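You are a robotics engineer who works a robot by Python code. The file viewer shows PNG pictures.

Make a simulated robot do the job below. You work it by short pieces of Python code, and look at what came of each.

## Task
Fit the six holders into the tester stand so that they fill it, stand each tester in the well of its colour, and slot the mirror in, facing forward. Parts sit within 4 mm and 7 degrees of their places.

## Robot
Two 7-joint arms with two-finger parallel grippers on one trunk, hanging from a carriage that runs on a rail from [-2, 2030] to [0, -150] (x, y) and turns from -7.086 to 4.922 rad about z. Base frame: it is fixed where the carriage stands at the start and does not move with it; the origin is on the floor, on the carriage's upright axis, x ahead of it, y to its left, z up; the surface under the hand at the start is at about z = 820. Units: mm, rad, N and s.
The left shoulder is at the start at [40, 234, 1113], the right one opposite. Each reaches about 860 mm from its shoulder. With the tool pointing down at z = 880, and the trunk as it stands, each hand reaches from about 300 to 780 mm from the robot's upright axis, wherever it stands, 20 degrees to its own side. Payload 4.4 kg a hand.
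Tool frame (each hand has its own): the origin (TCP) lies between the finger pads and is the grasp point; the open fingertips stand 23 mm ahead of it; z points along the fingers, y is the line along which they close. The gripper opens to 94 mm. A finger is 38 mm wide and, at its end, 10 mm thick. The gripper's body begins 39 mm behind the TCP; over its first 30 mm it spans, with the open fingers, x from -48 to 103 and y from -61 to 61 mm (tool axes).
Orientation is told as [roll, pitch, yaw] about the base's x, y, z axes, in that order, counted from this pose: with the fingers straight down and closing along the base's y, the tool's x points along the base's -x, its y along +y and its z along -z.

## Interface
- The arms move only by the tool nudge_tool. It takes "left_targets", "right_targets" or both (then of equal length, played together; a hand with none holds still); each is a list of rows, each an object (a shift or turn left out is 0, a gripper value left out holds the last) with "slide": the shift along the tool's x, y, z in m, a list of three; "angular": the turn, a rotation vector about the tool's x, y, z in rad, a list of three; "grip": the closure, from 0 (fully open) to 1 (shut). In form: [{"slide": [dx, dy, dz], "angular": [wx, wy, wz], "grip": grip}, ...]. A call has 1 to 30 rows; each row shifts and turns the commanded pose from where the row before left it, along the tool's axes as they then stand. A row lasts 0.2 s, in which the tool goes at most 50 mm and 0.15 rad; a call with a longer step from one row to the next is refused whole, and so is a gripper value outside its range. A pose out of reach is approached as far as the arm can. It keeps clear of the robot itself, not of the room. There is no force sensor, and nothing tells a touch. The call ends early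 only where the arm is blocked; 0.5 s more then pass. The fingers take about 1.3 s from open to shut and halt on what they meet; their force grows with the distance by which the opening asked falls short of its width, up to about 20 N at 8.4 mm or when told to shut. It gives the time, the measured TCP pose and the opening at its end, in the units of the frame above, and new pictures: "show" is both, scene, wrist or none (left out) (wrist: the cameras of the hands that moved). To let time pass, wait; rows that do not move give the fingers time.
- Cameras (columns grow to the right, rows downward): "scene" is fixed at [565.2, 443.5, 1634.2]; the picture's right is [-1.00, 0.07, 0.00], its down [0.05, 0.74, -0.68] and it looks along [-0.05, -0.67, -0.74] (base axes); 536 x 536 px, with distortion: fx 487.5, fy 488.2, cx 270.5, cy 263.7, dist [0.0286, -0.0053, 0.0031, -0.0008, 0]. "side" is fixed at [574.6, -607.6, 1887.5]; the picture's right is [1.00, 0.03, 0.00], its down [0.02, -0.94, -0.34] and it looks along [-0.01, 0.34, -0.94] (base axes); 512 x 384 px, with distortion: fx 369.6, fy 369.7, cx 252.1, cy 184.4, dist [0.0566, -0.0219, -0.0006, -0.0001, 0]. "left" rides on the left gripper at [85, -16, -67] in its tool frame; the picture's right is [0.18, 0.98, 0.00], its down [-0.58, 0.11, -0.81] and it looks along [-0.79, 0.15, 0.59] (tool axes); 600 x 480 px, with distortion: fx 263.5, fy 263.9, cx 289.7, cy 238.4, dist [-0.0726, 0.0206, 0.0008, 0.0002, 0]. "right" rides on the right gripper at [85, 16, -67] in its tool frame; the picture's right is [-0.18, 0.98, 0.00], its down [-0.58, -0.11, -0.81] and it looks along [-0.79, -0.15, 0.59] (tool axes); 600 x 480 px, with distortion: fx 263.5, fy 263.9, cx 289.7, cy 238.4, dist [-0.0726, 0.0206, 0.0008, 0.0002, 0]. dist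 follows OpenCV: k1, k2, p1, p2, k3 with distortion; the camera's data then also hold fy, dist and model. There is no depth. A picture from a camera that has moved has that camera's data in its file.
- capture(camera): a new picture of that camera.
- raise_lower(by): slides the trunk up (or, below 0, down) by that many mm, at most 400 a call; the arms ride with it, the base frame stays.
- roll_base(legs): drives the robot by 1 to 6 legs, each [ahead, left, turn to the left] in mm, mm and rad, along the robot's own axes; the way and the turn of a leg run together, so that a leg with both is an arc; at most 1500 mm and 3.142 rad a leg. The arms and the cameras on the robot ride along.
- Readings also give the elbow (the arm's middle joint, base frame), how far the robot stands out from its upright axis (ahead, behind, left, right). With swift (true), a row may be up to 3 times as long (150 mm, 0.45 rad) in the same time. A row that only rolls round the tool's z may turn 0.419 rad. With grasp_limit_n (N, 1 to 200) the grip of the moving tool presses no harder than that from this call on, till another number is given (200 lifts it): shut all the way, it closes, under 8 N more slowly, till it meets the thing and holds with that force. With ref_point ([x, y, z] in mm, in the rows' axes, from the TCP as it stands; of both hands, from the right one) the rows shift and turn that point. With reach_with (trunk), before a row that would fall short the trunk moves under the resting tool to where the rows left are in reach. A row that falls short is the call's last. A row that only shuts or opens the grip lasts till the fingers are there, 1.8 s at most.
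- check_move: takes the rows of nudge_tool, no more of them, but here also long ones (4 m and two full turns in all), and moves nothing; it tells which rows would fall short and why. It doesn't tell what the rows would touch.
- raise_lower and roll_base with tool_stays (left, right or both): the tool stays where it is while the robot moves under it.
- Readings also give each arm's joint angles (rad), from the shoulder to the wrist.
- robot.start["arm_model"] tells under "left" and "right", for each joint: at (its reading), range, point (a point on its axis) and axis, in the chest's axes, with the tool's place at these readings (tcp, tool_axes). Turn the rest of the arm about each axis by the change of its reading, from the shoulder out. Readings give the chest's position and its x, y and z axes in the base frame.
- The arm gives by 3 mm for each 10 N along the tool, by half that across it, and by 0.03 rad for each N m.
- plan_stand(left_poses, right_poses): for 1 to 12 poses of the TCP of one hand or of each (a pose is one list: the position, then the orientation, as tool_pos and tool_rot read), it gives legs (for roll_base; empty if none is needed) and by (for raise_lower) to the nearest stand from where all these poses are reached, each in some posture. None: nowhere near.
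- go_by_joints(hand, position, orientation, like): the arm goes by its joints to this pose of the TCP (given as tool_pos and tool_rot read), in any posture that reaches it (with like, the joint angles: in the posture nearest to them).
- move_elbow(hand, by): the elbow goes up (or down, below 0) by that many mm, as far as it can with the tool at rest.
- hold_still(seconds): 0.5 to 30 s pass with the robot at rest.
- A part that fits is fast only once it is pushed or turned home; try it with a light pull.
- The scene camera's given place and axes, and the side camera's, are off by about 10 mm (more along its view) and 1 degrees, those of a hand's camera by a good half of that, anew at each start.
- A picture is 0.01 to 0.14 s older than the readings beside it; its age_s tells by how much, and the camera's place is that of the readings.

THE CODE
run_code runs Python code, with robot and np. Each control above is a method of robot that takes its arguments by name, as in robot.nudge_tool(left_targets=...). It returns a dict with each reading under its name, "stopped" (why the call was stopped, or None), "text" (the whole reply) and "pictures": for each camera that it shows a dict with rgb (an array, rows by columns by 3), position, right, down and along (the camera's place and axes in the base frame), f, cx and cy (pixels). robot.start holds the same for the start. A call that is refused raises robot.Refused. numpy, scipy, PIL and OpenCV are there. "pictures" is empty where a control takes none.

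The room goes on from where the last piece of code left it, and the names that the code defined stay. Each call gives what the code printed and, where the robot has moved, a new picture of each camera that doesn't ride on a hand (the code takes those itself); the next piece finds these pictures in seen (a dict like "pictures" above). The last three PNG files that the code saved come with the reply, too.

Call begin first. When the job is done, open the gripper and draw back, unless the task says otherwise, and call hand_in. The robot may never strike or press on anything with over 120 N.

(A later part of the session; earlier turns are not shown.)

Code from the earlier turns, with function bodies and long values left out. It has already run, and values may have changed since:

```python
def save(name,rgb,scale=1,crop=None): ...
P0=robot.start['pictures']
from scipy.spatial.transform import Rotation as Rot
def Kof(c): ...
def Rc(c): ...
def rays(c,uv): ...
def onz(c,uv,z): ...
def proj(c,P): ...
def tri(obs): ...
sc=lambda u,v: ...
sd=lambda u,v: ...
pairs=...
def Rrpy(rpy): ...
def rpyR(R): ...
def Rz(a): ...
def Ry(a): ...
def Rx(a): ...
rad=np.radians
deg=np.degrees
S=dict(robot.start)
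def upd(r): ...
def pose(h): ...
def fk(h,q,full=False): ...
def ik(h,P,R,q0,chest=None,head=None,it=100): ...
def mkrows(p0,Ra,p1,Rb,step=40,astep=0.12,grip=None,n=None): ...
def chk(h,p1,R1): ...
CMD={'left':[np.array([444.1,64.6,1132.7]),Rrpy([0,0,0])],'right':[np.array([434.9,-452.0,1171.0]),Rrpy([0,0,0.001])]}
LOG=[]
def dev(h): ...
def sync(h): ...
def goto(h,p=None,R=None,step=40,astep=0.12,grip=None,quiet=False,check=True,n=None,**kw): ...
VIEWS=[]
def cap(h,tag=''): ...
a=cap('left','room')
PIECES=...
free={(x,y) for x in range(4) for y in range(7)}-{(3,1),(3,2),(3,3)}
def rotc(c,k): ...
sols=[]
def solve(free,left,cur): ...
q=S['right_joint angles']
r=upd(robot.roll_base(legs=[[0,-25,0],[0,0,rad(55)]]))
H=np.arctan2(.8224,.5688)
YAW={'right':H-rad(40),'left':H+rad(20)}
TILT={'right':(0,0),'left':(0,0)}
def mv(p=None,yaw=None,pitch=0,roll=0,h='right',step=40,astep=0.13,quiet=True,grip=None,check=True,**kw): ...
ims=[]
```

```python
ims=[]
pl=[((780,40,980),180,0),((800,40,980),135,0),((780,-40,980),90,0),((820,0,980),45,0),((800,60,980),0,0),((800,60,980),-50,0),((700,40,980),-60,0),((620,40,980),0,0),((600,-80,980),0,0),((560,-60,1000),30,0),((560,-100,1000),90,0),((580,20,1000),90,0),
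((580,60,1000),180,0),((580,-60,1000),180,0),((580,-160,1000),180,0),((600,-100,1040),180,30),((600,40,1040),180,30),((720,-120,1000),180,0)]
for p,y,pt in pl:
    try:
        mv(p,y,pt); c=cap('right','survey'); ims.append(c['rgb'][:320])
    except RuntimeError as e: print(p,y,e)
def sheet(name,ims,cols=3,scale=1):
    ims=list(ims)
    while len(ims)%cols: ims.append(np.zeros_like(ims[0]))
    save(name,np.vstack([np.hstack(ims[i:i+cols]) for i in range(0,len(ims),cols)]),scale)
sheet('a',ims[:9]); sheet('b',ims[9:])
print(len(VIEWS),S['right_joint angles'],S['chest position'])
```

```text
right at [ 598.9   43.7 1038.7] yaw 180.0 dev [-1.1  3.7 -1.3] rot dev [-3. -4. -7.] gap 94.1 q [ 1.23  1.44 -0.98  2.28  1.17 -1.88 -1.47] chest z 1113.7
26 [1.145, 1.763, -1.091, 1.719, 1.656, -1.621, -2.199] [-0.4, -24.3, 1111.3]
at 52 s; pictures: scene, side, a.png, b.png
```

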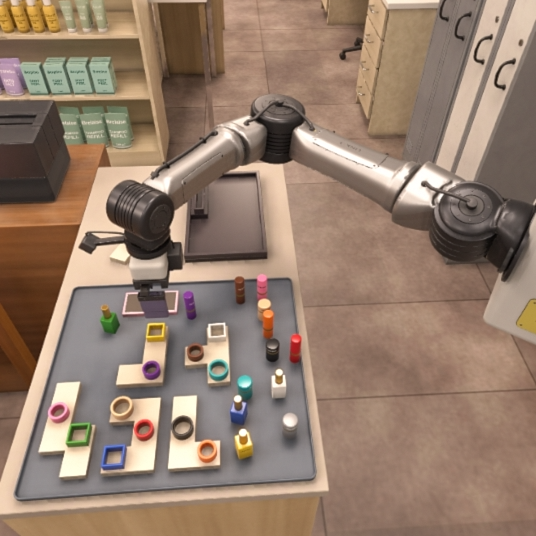

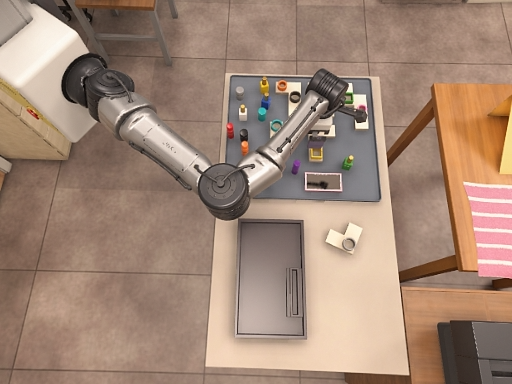

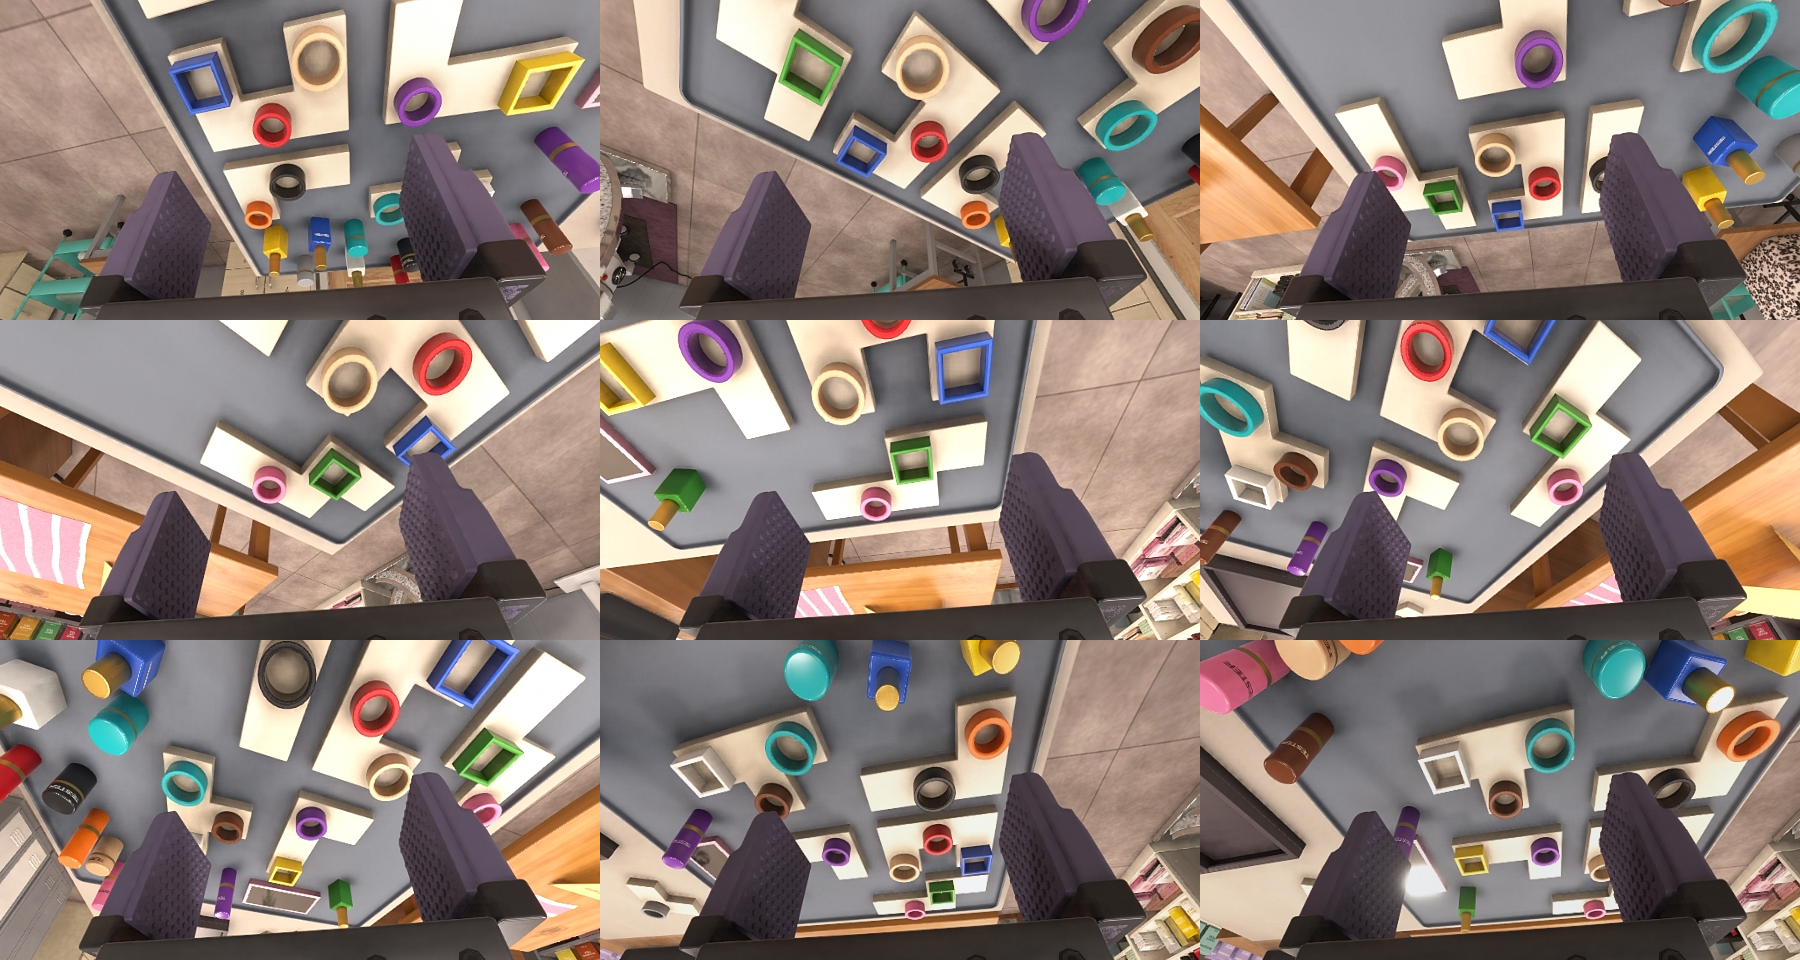

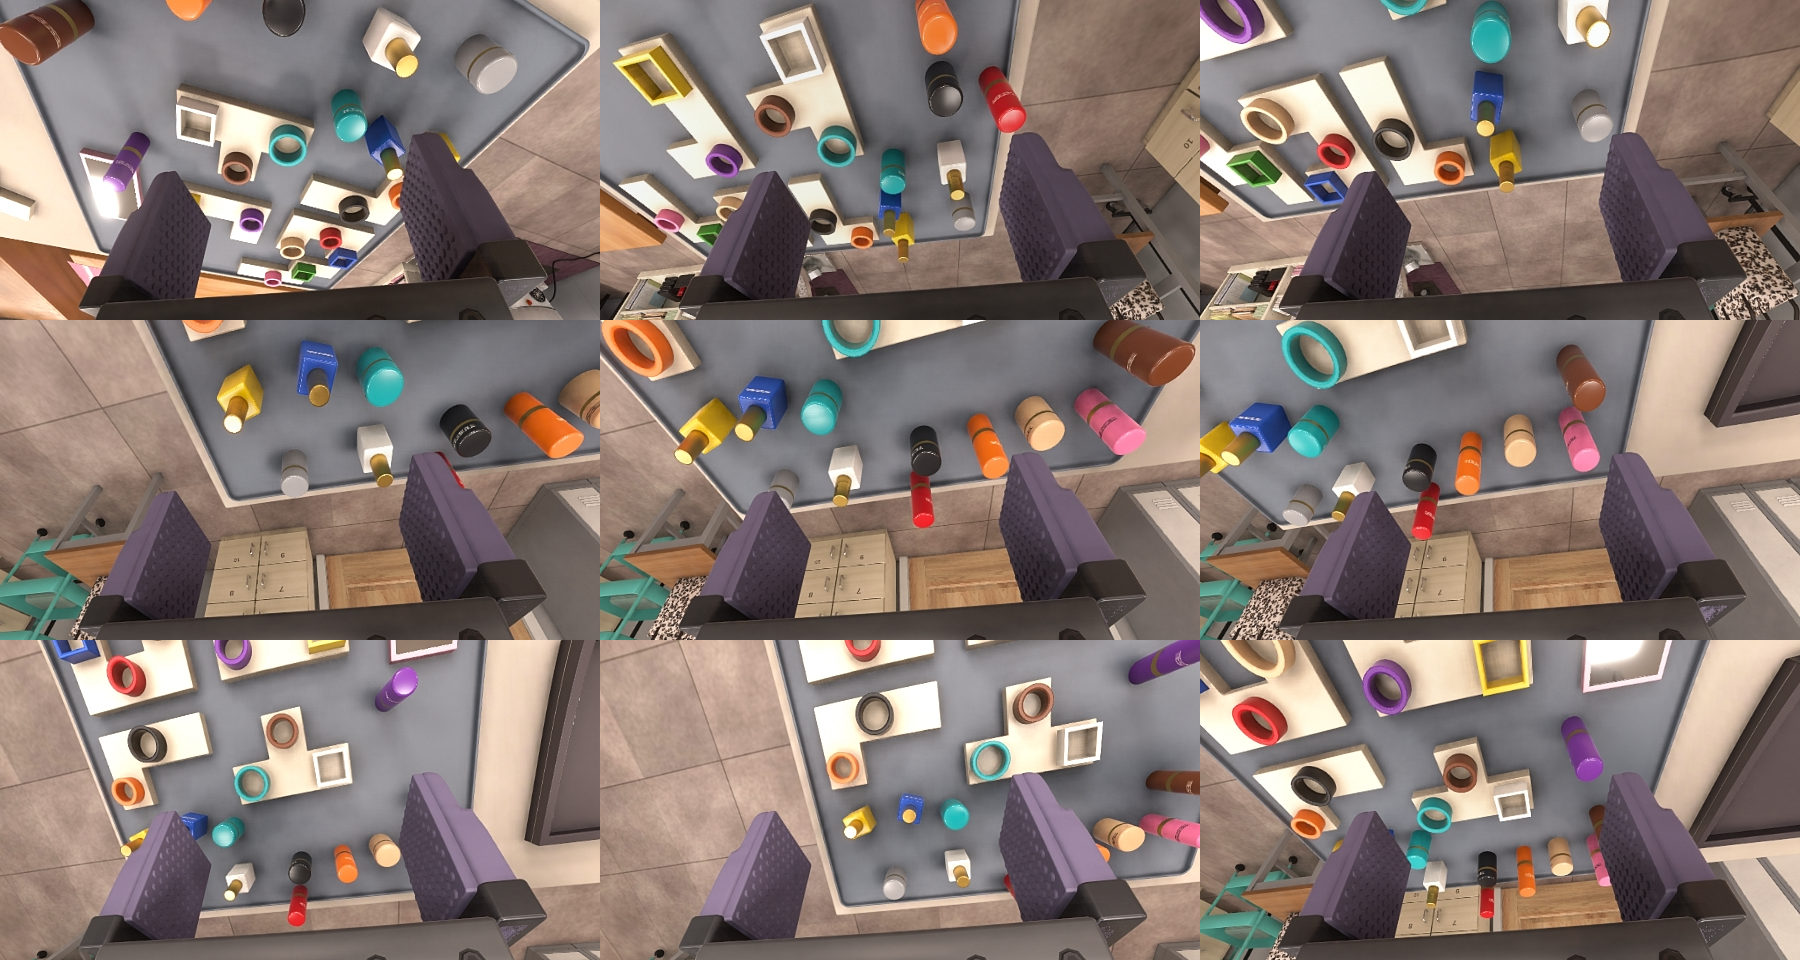

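```python
ims=[]
pl=[((780,-200,960),120,0),((760,-200,960),0,0),((780,-220,960),-80,0),((780,-370,960),0,0),((780,-370,960),-60,0),((760,-400,980),60,0),
((620,-420,1000),90,0),((620,-560,1000),90,0),((540,-560,1000),0,0),((540,-420,1000),0,0),((620,-400,1000),-90,0),((620,-560,1000),-90,0),((640,-560,1000),-180,0),((640,-420,1000),-180,0),((560,-480,1080),-180,25),((620,-520,950),-90,0),((630,-520,950),0,0),((600,-480,1080),0,0)]
for p,y,pt in pl:
    try:
        mv(p,y,pt); c=cap('right','survey2'); ims.append(c['rgb'][:320])
    except RuntimeError as e: print(p,y,e)
sheet('a',ims[:9]); sheet('b',ims[9:])
print(len(VIEWS),S['right_joint angles'],S['chest position'])
D=np.array([l[3] for l in LOG[4:] if l[0]=='right']); W=np.array([l[4] for l in LOG[4:] if l[0]=='right'])
print(D.mean(0),D.std(0),W.mean(0)*1000,W.std(0)*1000)
```

```text
right at [ 615.9 -417.9 1001.9] yaw 90.0 dev [-4.1  2.1  1.9] rot dev [-2. -3. -2.] gap 94.1 q [ 1.25  2.43 -1.43  1.75  1.8  -1.46 -1.28] chest z 1104.8
right at [ 614.8 -560.8 1000.8] yaw 90.0 dev [-5.2 -0.8  0.8] rot dev [-1. -3. -2.] gap 94.1 q [ 1.31  2.42 -1.52  1.32  1.79 -1.49 -1.71] chest z 1112.0
(540, -420, 1000) 0 CHECK: right hand would fall short: row 3, 4 (row 3: joint 2, 5 at its end (1 is at the shoulder); short by 19.0 mm and 0.0 rad; another posture of the arm reaches the last pose; with reach_with the robot looks for a place from which the rows are in reach)
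right at [ 615.8 -399.   999.7] yaw -90.0 dev [-4.2  1.  -0.3] rot dev [ 1.  2. -6.] gap 94.1 q [ 0.46  2.48 -1.5   1.78  2.44 -0.85  1.54] chest z 1113.1
(560, -480, 1080) -180 CHECK: right hand would fall short: row 2, 3, 4 (row 2: joint 2, 5 at its end (1 is at the shoulder); short by 19.0 mm and 0.07 rad; another posture of the arm reaches the last pose; with reach_with the robot looks for a place from which the rows are in reach)
right at [ 617.  -517.9  951.7] yaw -90.0 dev [-3.   2.1  1.7] rot dev [ 2. -7.  2.] gap 94.1 q [ 0.93  2.38 -1.73  1.47  2.16 -1.05  1.43] chest z 1113.4
right at [ 596.7 -479.4 1083.4] yaw 0.0 dev [-3.3  0.6  3.4] rot dev [-4. -2. -2.] gap 94.1 q [ 0.99  2.55 -1.38  1.59  2.04 -1.42  0.03] chest z 1113.4
42 [0.99, 2.546, -1.375, 1.59, 2.04, -1.421, 0.026] [0.6, -24.7, 1113.4]
[-1.37  0.98 -0.09] [1.48 1.02 1.45] [-0.97 -2.06 -3.22] [2.85 2.79 2.89]
at 90 s; pictures: scene, side, a.png, b.png
```

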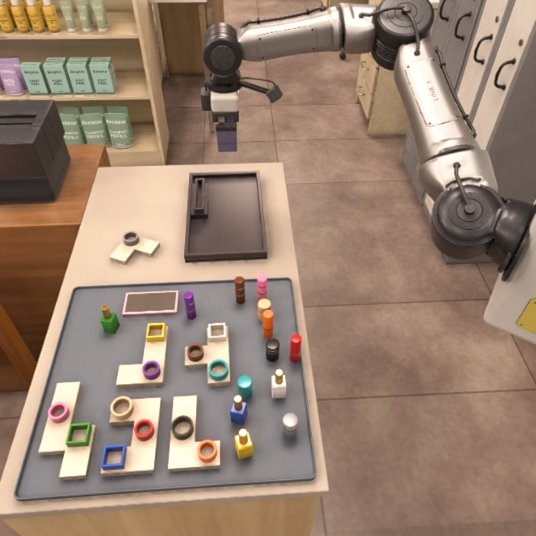

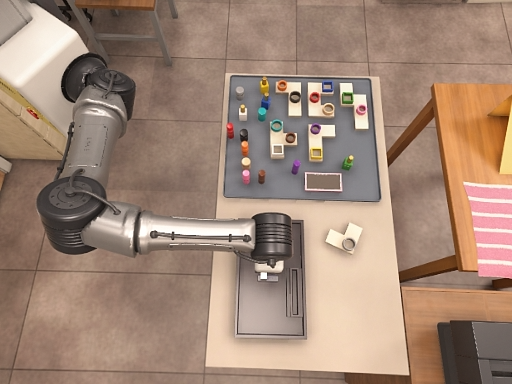

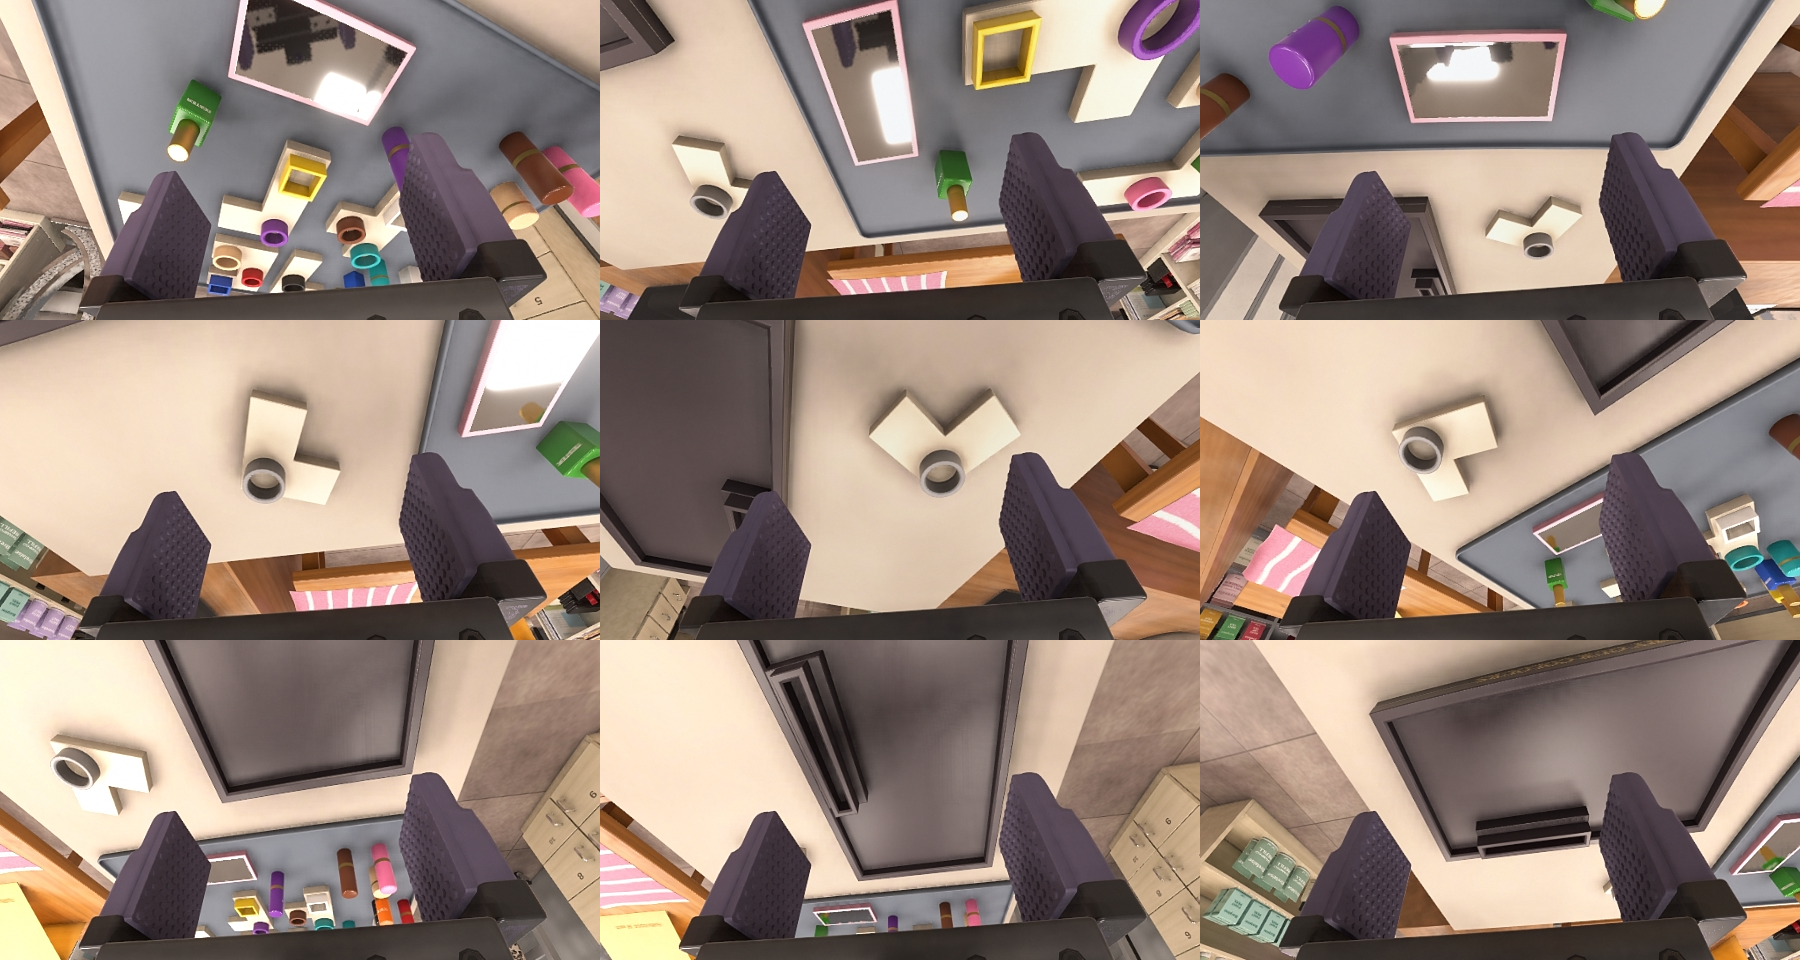

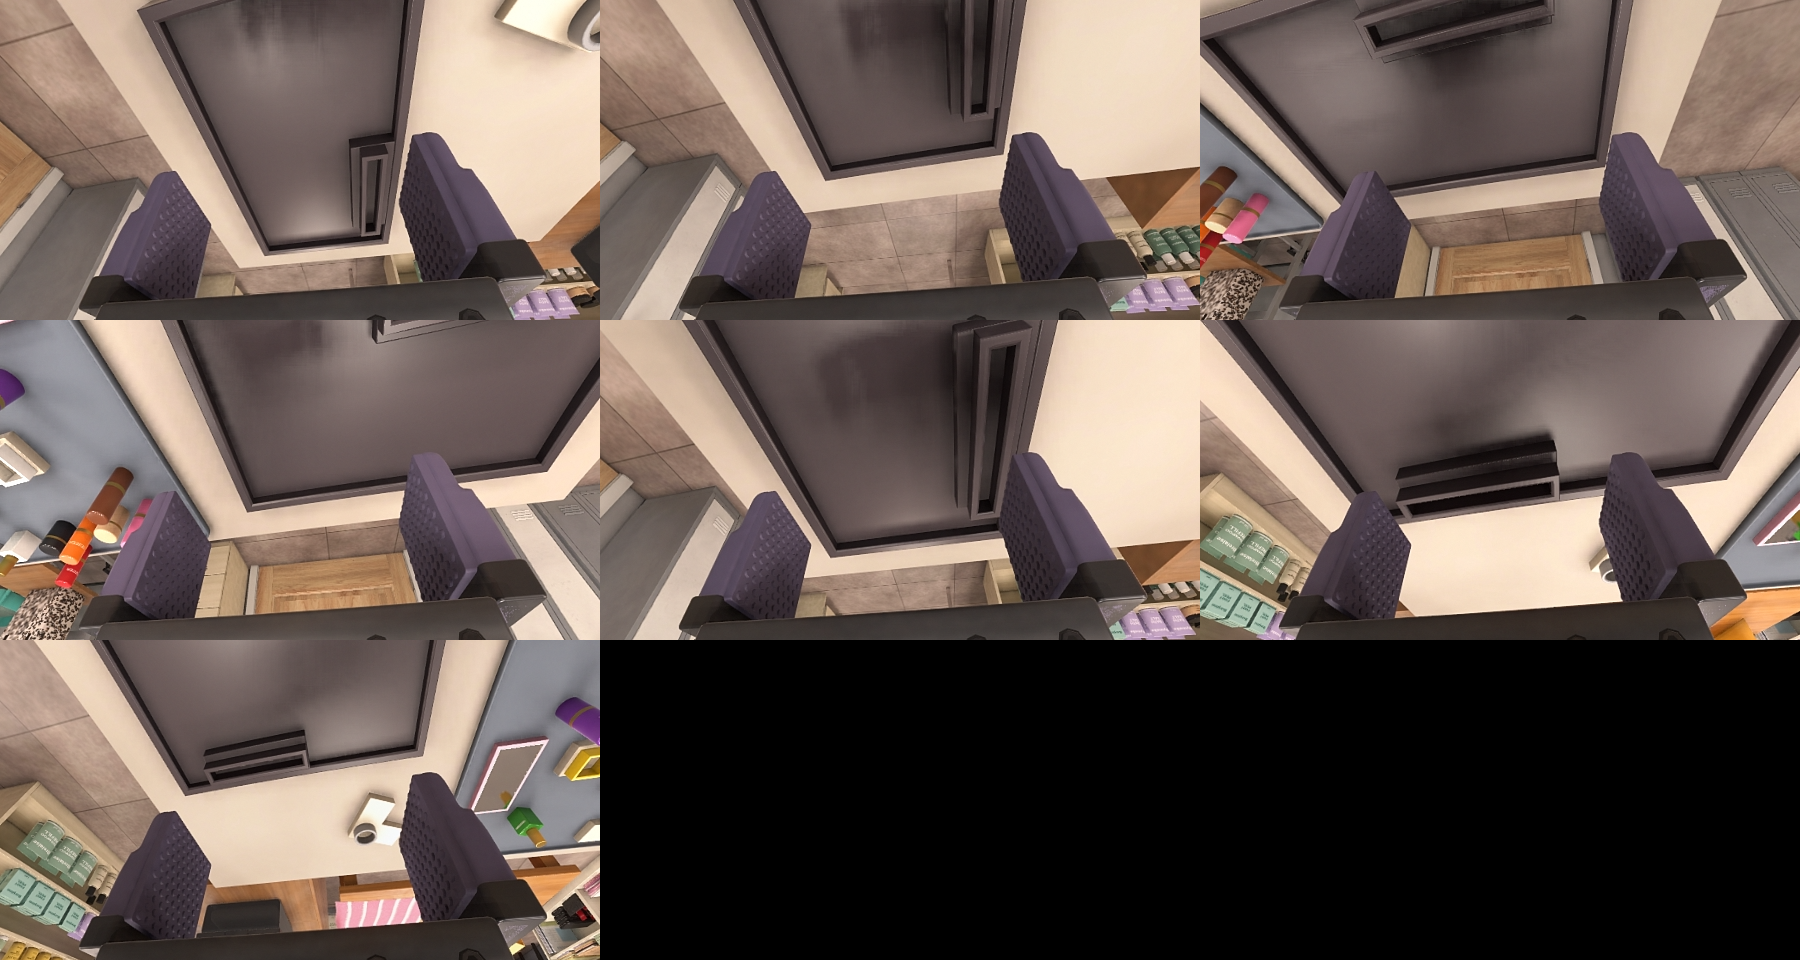

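```python
NOM={}
for h,sg in(('right',1),('left',-1)):
    # nominal camera in tool frame from many readings
    vs=[v for v in VIEWS if v['h']==h]
    Rs=Rot.from_matrix([v['tcp'][1].T@Rc(v) for v in vs]).mean().as_matrix()
    NOM[h]=(np.mean([v['tcp'][1].T@(v['position']-v['tcp'][0]) for v in vs],0),Rs)
    print(h,NOM[h][0]); print(np.round(Rs.T,4).tolist())
def tcp_from_cam(v):
    t,Rn=NOM[v['h']]; R=Rc(v)@Rn.T; return v['position']-R@t,R
for v in VIEWS[2:]:
    p,R=tcp_from_cam(v); pc,Rcm=v['cmd']; pt,Rt=v['tcp']
    C=np.array(v['chest'][1]).T; pf,Rf=fk('right',v['q']); pf=C@pf+v['chest'][0]; Rf=C@Rf
    print(v['i'],pc,'tcp',pt-pc,'cam',p-pc,'fk',pf-pc,'| w',np.round(1000*Rot.from_matrix(Rt@Rcm.T).as_rotvec()),np.round(1000*Rot.from_matrix(R@Rcm.T).as_rotvec()),np.round(1000*Rot.from_matrix(Rf@Rcm.T).as_rotvec()))
```

```text
right [ 84.66  15.92 -66.98]
[[-0.1843, 0.9829, 0.0004], [-0.5815, -0.1087, -0.8062], [-0.7924, -0.1489, 0.5916]]
left [ 85.08 -14.33 -64.23]
[[0.1837, 0.983, 0.0007], [-0.5805, 0.109, -0.807], [-0.7933, 0.1478, 0.5906]]
2 [ 680.   60. 1020.] tcp [-1.2  2.1  2. ] cam [-1.18  2.33  0.89] fk [-1.37  2.41  1.31] | w [ 2. -3. -5.] [ 2. -3. -3.] [ 0. -4. -1.]
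3 [ 760.   40. 1000.] tcp [-0.2  0.2 -0.1] cam [ 1.8  -0.67 -0.72] fk [ 0.79 -0.21  0.26] | w [ 2. -3. -4.] [ 1. -3. -5.] [ 1. -2. -4.]
4 [ 680.  -80. 1000.] tcp [-0.7 -0.7  1.9] cam [ 0.11 -0.01  1.78] fk [-1.18  1.23  1.58] | w [ 1. -8.  0.] [ 2. -7. -1.] [-0. -7. -0.]
5 [ 720.  -20. 1020.] tcp [-0.5  1.1 -1.6] cam [ 0.29  0.82 -1.93] fk [-1.11  2.11 -0.39] | w [ 2. -4.  2.] [ 2. -5.  2.] [ 2. -6.  3.]
6 [ 700.   20. 1020.] tcp [-1.   1.7 -0.6] cam [-0.18  1.01  0.3 ] fk [0.13 2.19 0.59] | w [-3. -6.  2.] [-5. -6.  3.] [-3. -6.  4.]
7 [ 700.   20. 1020.] tcp [-1.   1.9 -1. ] cam [-0.21  0.99 -0.16] fk [-0.05  3.22  0.1 ] | w [ 2. -2. -6.] [ 2. -1. -5.] [ 2. -2. -5.]
8 [780.  40. 980.] tcp [-0.5  1.  -0.3] cam [ 0.54  0.83 -0.44] fk [-0.16  2.04  1.45] | w [ 2. -2. -2.] [ 0. -2. -5.] [ 2. -1. -4.]
9 [800.  40. 980.] tcp [ 1.1  0.1 -2.3] cam [ 1.64 -0.77 -1.04] fk [ 0.28 -0.16 -1.86] | w [-2.  2. -7.] [ 1. -0. -8.] [ 2. -0. -6.]
10 [780. -40. 980.] tcp [-1.7  0.2 -1.6] cam [-0.63 -0.55 -0.41] fk [-1.81 -0.4  -0.79] | w [-1. -2. -8.] [-2. -0. -6.] [-1. -1. -6.]
11 [820.   0. 980.] tcp [ 0.4  1.4 -0.6] cam [ 0.1   0.16 -1.13] fk [-0.03  0.02 -2.14] | w [-1. -1. -6.] [-0. -1. -5.] [-1. -1. -5.]
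12 [800.  60. 980.] tcp [ 0.6 -0.3 -2.6] cam [ 0.62 -0.42 -1.44] fk [-0.82  0.66 -1.78] | w [-4. -1. -6.] [-2. -1. -8.] [-5. -0. -5.]
13 [800.  60. 980.] tcp [-0.9  0.5  0.7] cam [-1.55 -1.45 -0.73] fk [-1.66 -0.09  1.16] | w [-7.  3. -3.] [-5.  1. -3.] [-3.  1. -4.]
14 [700.  40. 980.] tcp [-3.4  0.9 -0.5] cam [-1.64  0.34 -1.19] fk [-2.78  0.81  0.08] | w [-5. -3. -6.] [-6. -3. -6.] [-6. -2. -5.]
15 [620.  40. 980.] tcp [ 0.   1.5 -1.2] cam [ 1.    1.38 -0.19] fk [-0.44  1.22  0.55] | w [ 0.  0. -3.] [ 1. -0. -4.] [ 2.  0. -3.]
16 [600. -80. 980.] tcp [-0.3  0.9 -0.2] cam [-0.23 -1.19 -0.94] fk [-1.23  1.53 -0.46] | w [ 2. -0. -5.] [ 2.  1. -6.] [ 3.  1. -3.]
17 [ 560.  -60. 1000.] tcp [-1.1  2.3 -0.9] cam [-0.63  1.21 -0.14] fk [-0.44  1.09 -0.59] | w [ 3. -3.  1.] [ 2. -3.  1.] [ 2. -5.  0.]
18 [ 560. -100. 1000.] tcp [-0.4  0.7 -0.2] cam [ 0.16 -0.9   0.04] fk [ 0.38  0.12 -0.53] | w [ 3. -3. -4.] [ 1. -3. -2.] [ 1. -4. -2.]
19 [ 580.   20. 1000.] tcp [-0.3  2.6 -2.9] cam [ 0.32  1.28 -1.08] fk [-0.12  3.78 -3.04] | w [-0. -5. -6.] [ 1. -5. -4.] [-0. -4. -3.]
20 [ 580.   60. 1000.] tcp [ 0.1  1.3 -1.6] cam [ 0.7   1.01 -1.21] fk [-1.25  1.86 -2.41] | w [-7. -3.  1.] [-4. -4.  1.] [-6. -2.  3.]
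21 [ 580.  -60. 1000.] tcp [ 0.1  0.1 -2.4] cam [-0.17  0.65 -2.76] fk [ 1.06  0.29 -1.38] | w [-3. -4. -2.] [-4. -3. -1.] [-3. -4. -2.]
22 [ 580. -160. 1000.] tcp [ 0.   1.5 -1.4] cam [-0.81 -0.14 -2.68] fk [-1.89  1.46 -1.31] | w [-3. -4. -2.] [-1. -3. -1.] [-1. -3. -2.]
23 [ 600. -100. 1040.] tcp [-0.9  2.3  1.1] cam [0.45 0.49 0.35] fk [-1.13  1.51  0.83] | w [-1. -5. -5.] [-1. -5. -3.] [ 0. -6. -5.]
24 [ 600.   40. 1040.] tcp [-1.1  3.7 -1.3] cam [-0.68  0.75 -0.27] fk [-1.44  1.77 -0.34] | w [-3. -4. -7.] [-2. -3. -5.] [-1. -3. -6.]
25 [ 720. -120. 1000.] tcp [-1.8 -0.9  0.2] cam [-0.54 -1.53  0.76] fk [-1.54 -0.43 -0.66] | w [-1.  1.  1.] [-2.  1.  1.] [-3. -1.  1.]
26 [ 780. -200.  960.] tcp [0.5 1.6 1.3] cam [ 0.3   0.3  -0.69] fk [-0.54  1.32  0.67] | w [-5.  4. -3.] [-5.  4. -3.] [-4.  2. -1.]
27 [ 760. -200.  960.] tcp [-0.5 -0.1  1. ] cam [-1.09 -0.34  2.23] fk [-1.23  1.07  1.51] | w [-2. -4. -6.] [-4. -4. -8.] [-3. -4. -7.]
28 [ 780. -220.  960.] tcp [-0.2  0.7 -0.3] cam [-0.26 -0.95 -0.12] fk [-1.58  0.3   0.22] | w [ 1. -2. -5.] [ 3. -3. -4.] [ 1. -1. -2.]
29 [ 780. -370.  960.] tcp [-1.9 -0.7 -0.1] cam [-1.96 -1.04  0.52] fk [-2.1  -0.79  1.03] | w [ 1. -1. -1.] [ 2. -3. -0.] [ 0. -3. -3.]
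30 [ 780. -370.  960.] tcp [-2.   0.5  0.7] cam [-1.69  0.51  0.42] fk [-1.17 -0.19 -0.4 ] | w [-2. -0. -7.] [-2. -1. -6.] [-1. -0. -5.]
31 [ 760. -400.  980.] tcp [-3.2  1.2  1.7] cam [-2.93  0.48  1.37] fk [-3.04 -0.65  0.69] | w [ 2. -7.  2.] [ 0. -4.  2.] [-1. -5.  0.]
32 [ 620. -420. 1000.] tcp [-4.1  2.1  1.9] cam [-3.33  1.57  1.46] fk [-4.31  1.35  1.35] | w [-2. -3. -2.] [-2. -3. -2.] [-3. -3. -2.]
33 [ 620. -560. 1000.] tcp [-5.2 -0.8  0.8] cam [-4.94 -1.96  1.58] fk [-5.37 -0.22  1.22] | w [-1. -3. -2.] [ 0. -2. -2.] [ 1. -4. -1.]
34 [ 540. -560. 1000.] tcp [-2.5  2.3  1.6] cam [-0.61 -1.07  1.56] fk [-2.07  1.07  0.52] | w [-6. -3. -7.] [ -5.  -4. -10.] [-5. -4. -6.]
35 [ 620. -400. 1000.] tcp [-4.2  1.  -0.3] cam [-1.76 -0.13  0.48] fk [-3.05 -0.56  1.44] | w [ 1.  2. -6.] [ 3.  2. -7.] [-0.  2. -6.]
36 [ 620. -560. 1000.] tcp [-2.3  0.8  0.3] cam [-2.1  -0.5   0.06] fk [-2.3   0.87  0.47] | w [ 4.  1. -2.] [ 4.  1. -4.] [ 6.  2. -3.]
37 [ 640. -560. 1000.] tcp [-3.7  0.1  0.6] cam [-1.07 -0.84 -0.47] fk [-2.51  0.38  1.39] | w [-3.  1. -4.] [-2.  2. -7.] [-3.  2. -5.]
38 [ 640. -420. 1000.] tcp [-2.   0.8 -1.8] cam [-1.87  0.35 -1.43] fk [-1.13  0.72  0.06] | w [-4.  2. -2.] [-2.  2. -2.] [-5.  1. -2.]
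39 [ 620. -520.  950.] tcp [-3.   2.1  1.7] cam [-1.54  0.19  1.32] fk [-1.73  1.98  1.9 ] | w [ 2. -7.  2.] [ 1. -6.  2.] [ 2. -6.  2.]
40 [ 630. -520.  950.] tcp [-2.3  0.8  1.4] cam [-0.91  0.65  1.61] fk [-1.99  1.6   2.51] | w [ 1. -1. -5.] [ 1. -1. -4.] [-1. -1. -4.]
41 [ 600. -480. 1080.] tcp [-3.3  0.6  3.4] cam [-2.04 -1.29  3.19] fk [-2.66  0.94  3.2 ] | w [-4. -2. -2.] [-4. -2. -4.] [-5. -2. -3.]
at 90 s; pictures: none, as the robot has not moved
```

```python
from scipy.optimize import least_squares
def ortho(M):
    u,s,vt=np.linalg.svd(M); return u@vt
NOM['right']=(np.array([85,16,-67.]),ortho(np.array([[-0.1843,0.9829,0],[-0.5815,-0.1087,-0.8062],[-0.7924,-0.1489,0.5916]]).T))
NOM['left']=(np.array([85,-16,-67.]),ortho(np.array([[0.1843,0.9829,0],[-0.5815,0.1087,-0.8062],[-0.7924,0.1489,0.5916]]).T))
def fkw(h,q,chest):
    C=np.array(chest[1]).T; pf,Rf=fk(h,q); return C@pf+chest[0],ortho(C@Rf)
vs=VIEWS[2:]
BC=np.mean([tcp_from_cam(v)[0]-v['tcp'][0] for v in vs],0); BF=np.mean([fkw('right',v['q'],v['chest'])[0]-v['tcp'][0] for v in vs],0)
print(BC,BF)
def fuse(v):
    h=v['h']; p1,R1=v['tcp']; p2,R2=tcp_from_cam(v); p3,R3=fkw(h,v['q'],v['chest'])
    if h=='right': p=(p1+p2-BC*0.5+0.6*(p3-BF*0.5))/2.6
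    else: p=(p1+p2)/2
    R=Rot.from_matrix([R1,R2,R3]).mean(weights=[1,1,.6]).as_matrix()
    return p,R
for v in VIEWS: v['T']=fuse(v)
HE={'right':np.zeros(6),'left':np.zeros(6)}
def camof(v,he=None,dv=None):
    he=HE[v['h']] if he is None else he
    dv=v.get('dv',np.zeros(6)) if dv is None else dv
    p,R=v['T']; p=p+dv[:3]; R=Rot.from_rotvec(dv[3:]/1000).as_matrix()@R
    t,Rn=NOM[v['h']]; Rcam=R@Rot.from_rotvec(he[3:]/1000).as_matrix()@Rn
    c={k:v[k] for k in('f','fy','cx','cy','dist')}
    c.update(position=p+R@(t+he[:3]),right=Rcam[:,0],down=Rcam[:,1],along=Rcam[:,2]); return c
picks={2:((0,0),dict(red=(379,174),beige=(326,214),purple=(230,165),blue=(425,220),yellow=(119,160),green=(372,266),pink=(331,291),black=(387,89),brown=(138,44))),
3:((780,0),dict(red=(1204,56),beige=(1144,140),purple=(1010,98),blue=(1281,118),yellow=(893,125),green=(1217,209),pink=(1171,254))),
4:((0,416),dict(brown=(376,488),black=(651,467),red=(608,573),purple=(443,595),yellow=(328,614),blue=(651,615))),
5:((780,416),dict(purple=(1105,451),beige=(1079,574),red=(1147,612),pink=(956,598),green=(1027,632),blue=(1111,657),black=(1227,601),orange=(1277,636))),
6:((0,832),dict(black=(321,947),orange=(286,1013),brown=(546,934),teal=(479,1001),white=(602,981))),
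7:((780,832),dict(blue=(1043,934),beige=(1162,908),red=(1114,987),purple=(1273,958),yellow=(1403,938),black=(1130,1070),orange=(1091,1126),teal=(1270,1124)))}
names=['red','beige','purple','blue','yellow','green','pink','black','brown','orange','teal','white']
x0=np.r_[np.zeros(6),840,np.concatenate([tri([(P0['scene'],sc(*pairs[n][0])),(P0['side'],sd(*pairs[n][1]))])[0][:2] for n in names])]
def res(x):
    r=[]
    for i,(off,d) in picks.items():
        c=camof(VIEWS[i],x[:6])
        for n,uv in d.items():
            k=names.index(n); r+=list(proj(c,[x[7+2*k],x[8+2*k],x[6]])[0]-((np.array(uv)-off+.5)/1.3-.5))
    return np.r_[r,x[:3]/8,x[3:6]/12]
s=least_squares(res,x0,loss='soft_l1'); print(s.x[:7],np.std(s.fun))
W0={n:s.x[7+2*k:9+2*k] for k,n in enumerate(names)}; print(W0); HE['right']=s.x[:6].copy()
save('a',VIEWS[12]['rgb'],3,(50,0,450,220)); save('b',VIEWS[39]['rgb'],3,(100,0,500,260)); save('c',VIEWS[30]['rgb'],5,(250,50,440,200))
```

```text
[ 0.69 -0.92  0.02] [-0.   -0.05  0.29]
[ -3.01  -1.42   3.63  13.26 -14.85  -0.21 850.1 ] 0.6978665064236257
{'red': array([747.4 ,  65.25]), 'beige': array([789.1 ,  23.42]), 'purple': array([747.41, -47.09]), 'blue': array([789.23, 109.07]), 'yellow': array([ 747.06, -131.76]), 'green': array([852.24,  66.51]), 'pink': array([893.83,  24.15]), 'black': array([684.83,  65.79]), 'brown': array([670.3 , -81.12]), 'orange': array([641.79, 107.46]), 'teal': array([625.97, -40.32]), 'white': array([ 629.25, -127.7 ])}
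at 90 s; pictures: a.png, b.png, c.png
```

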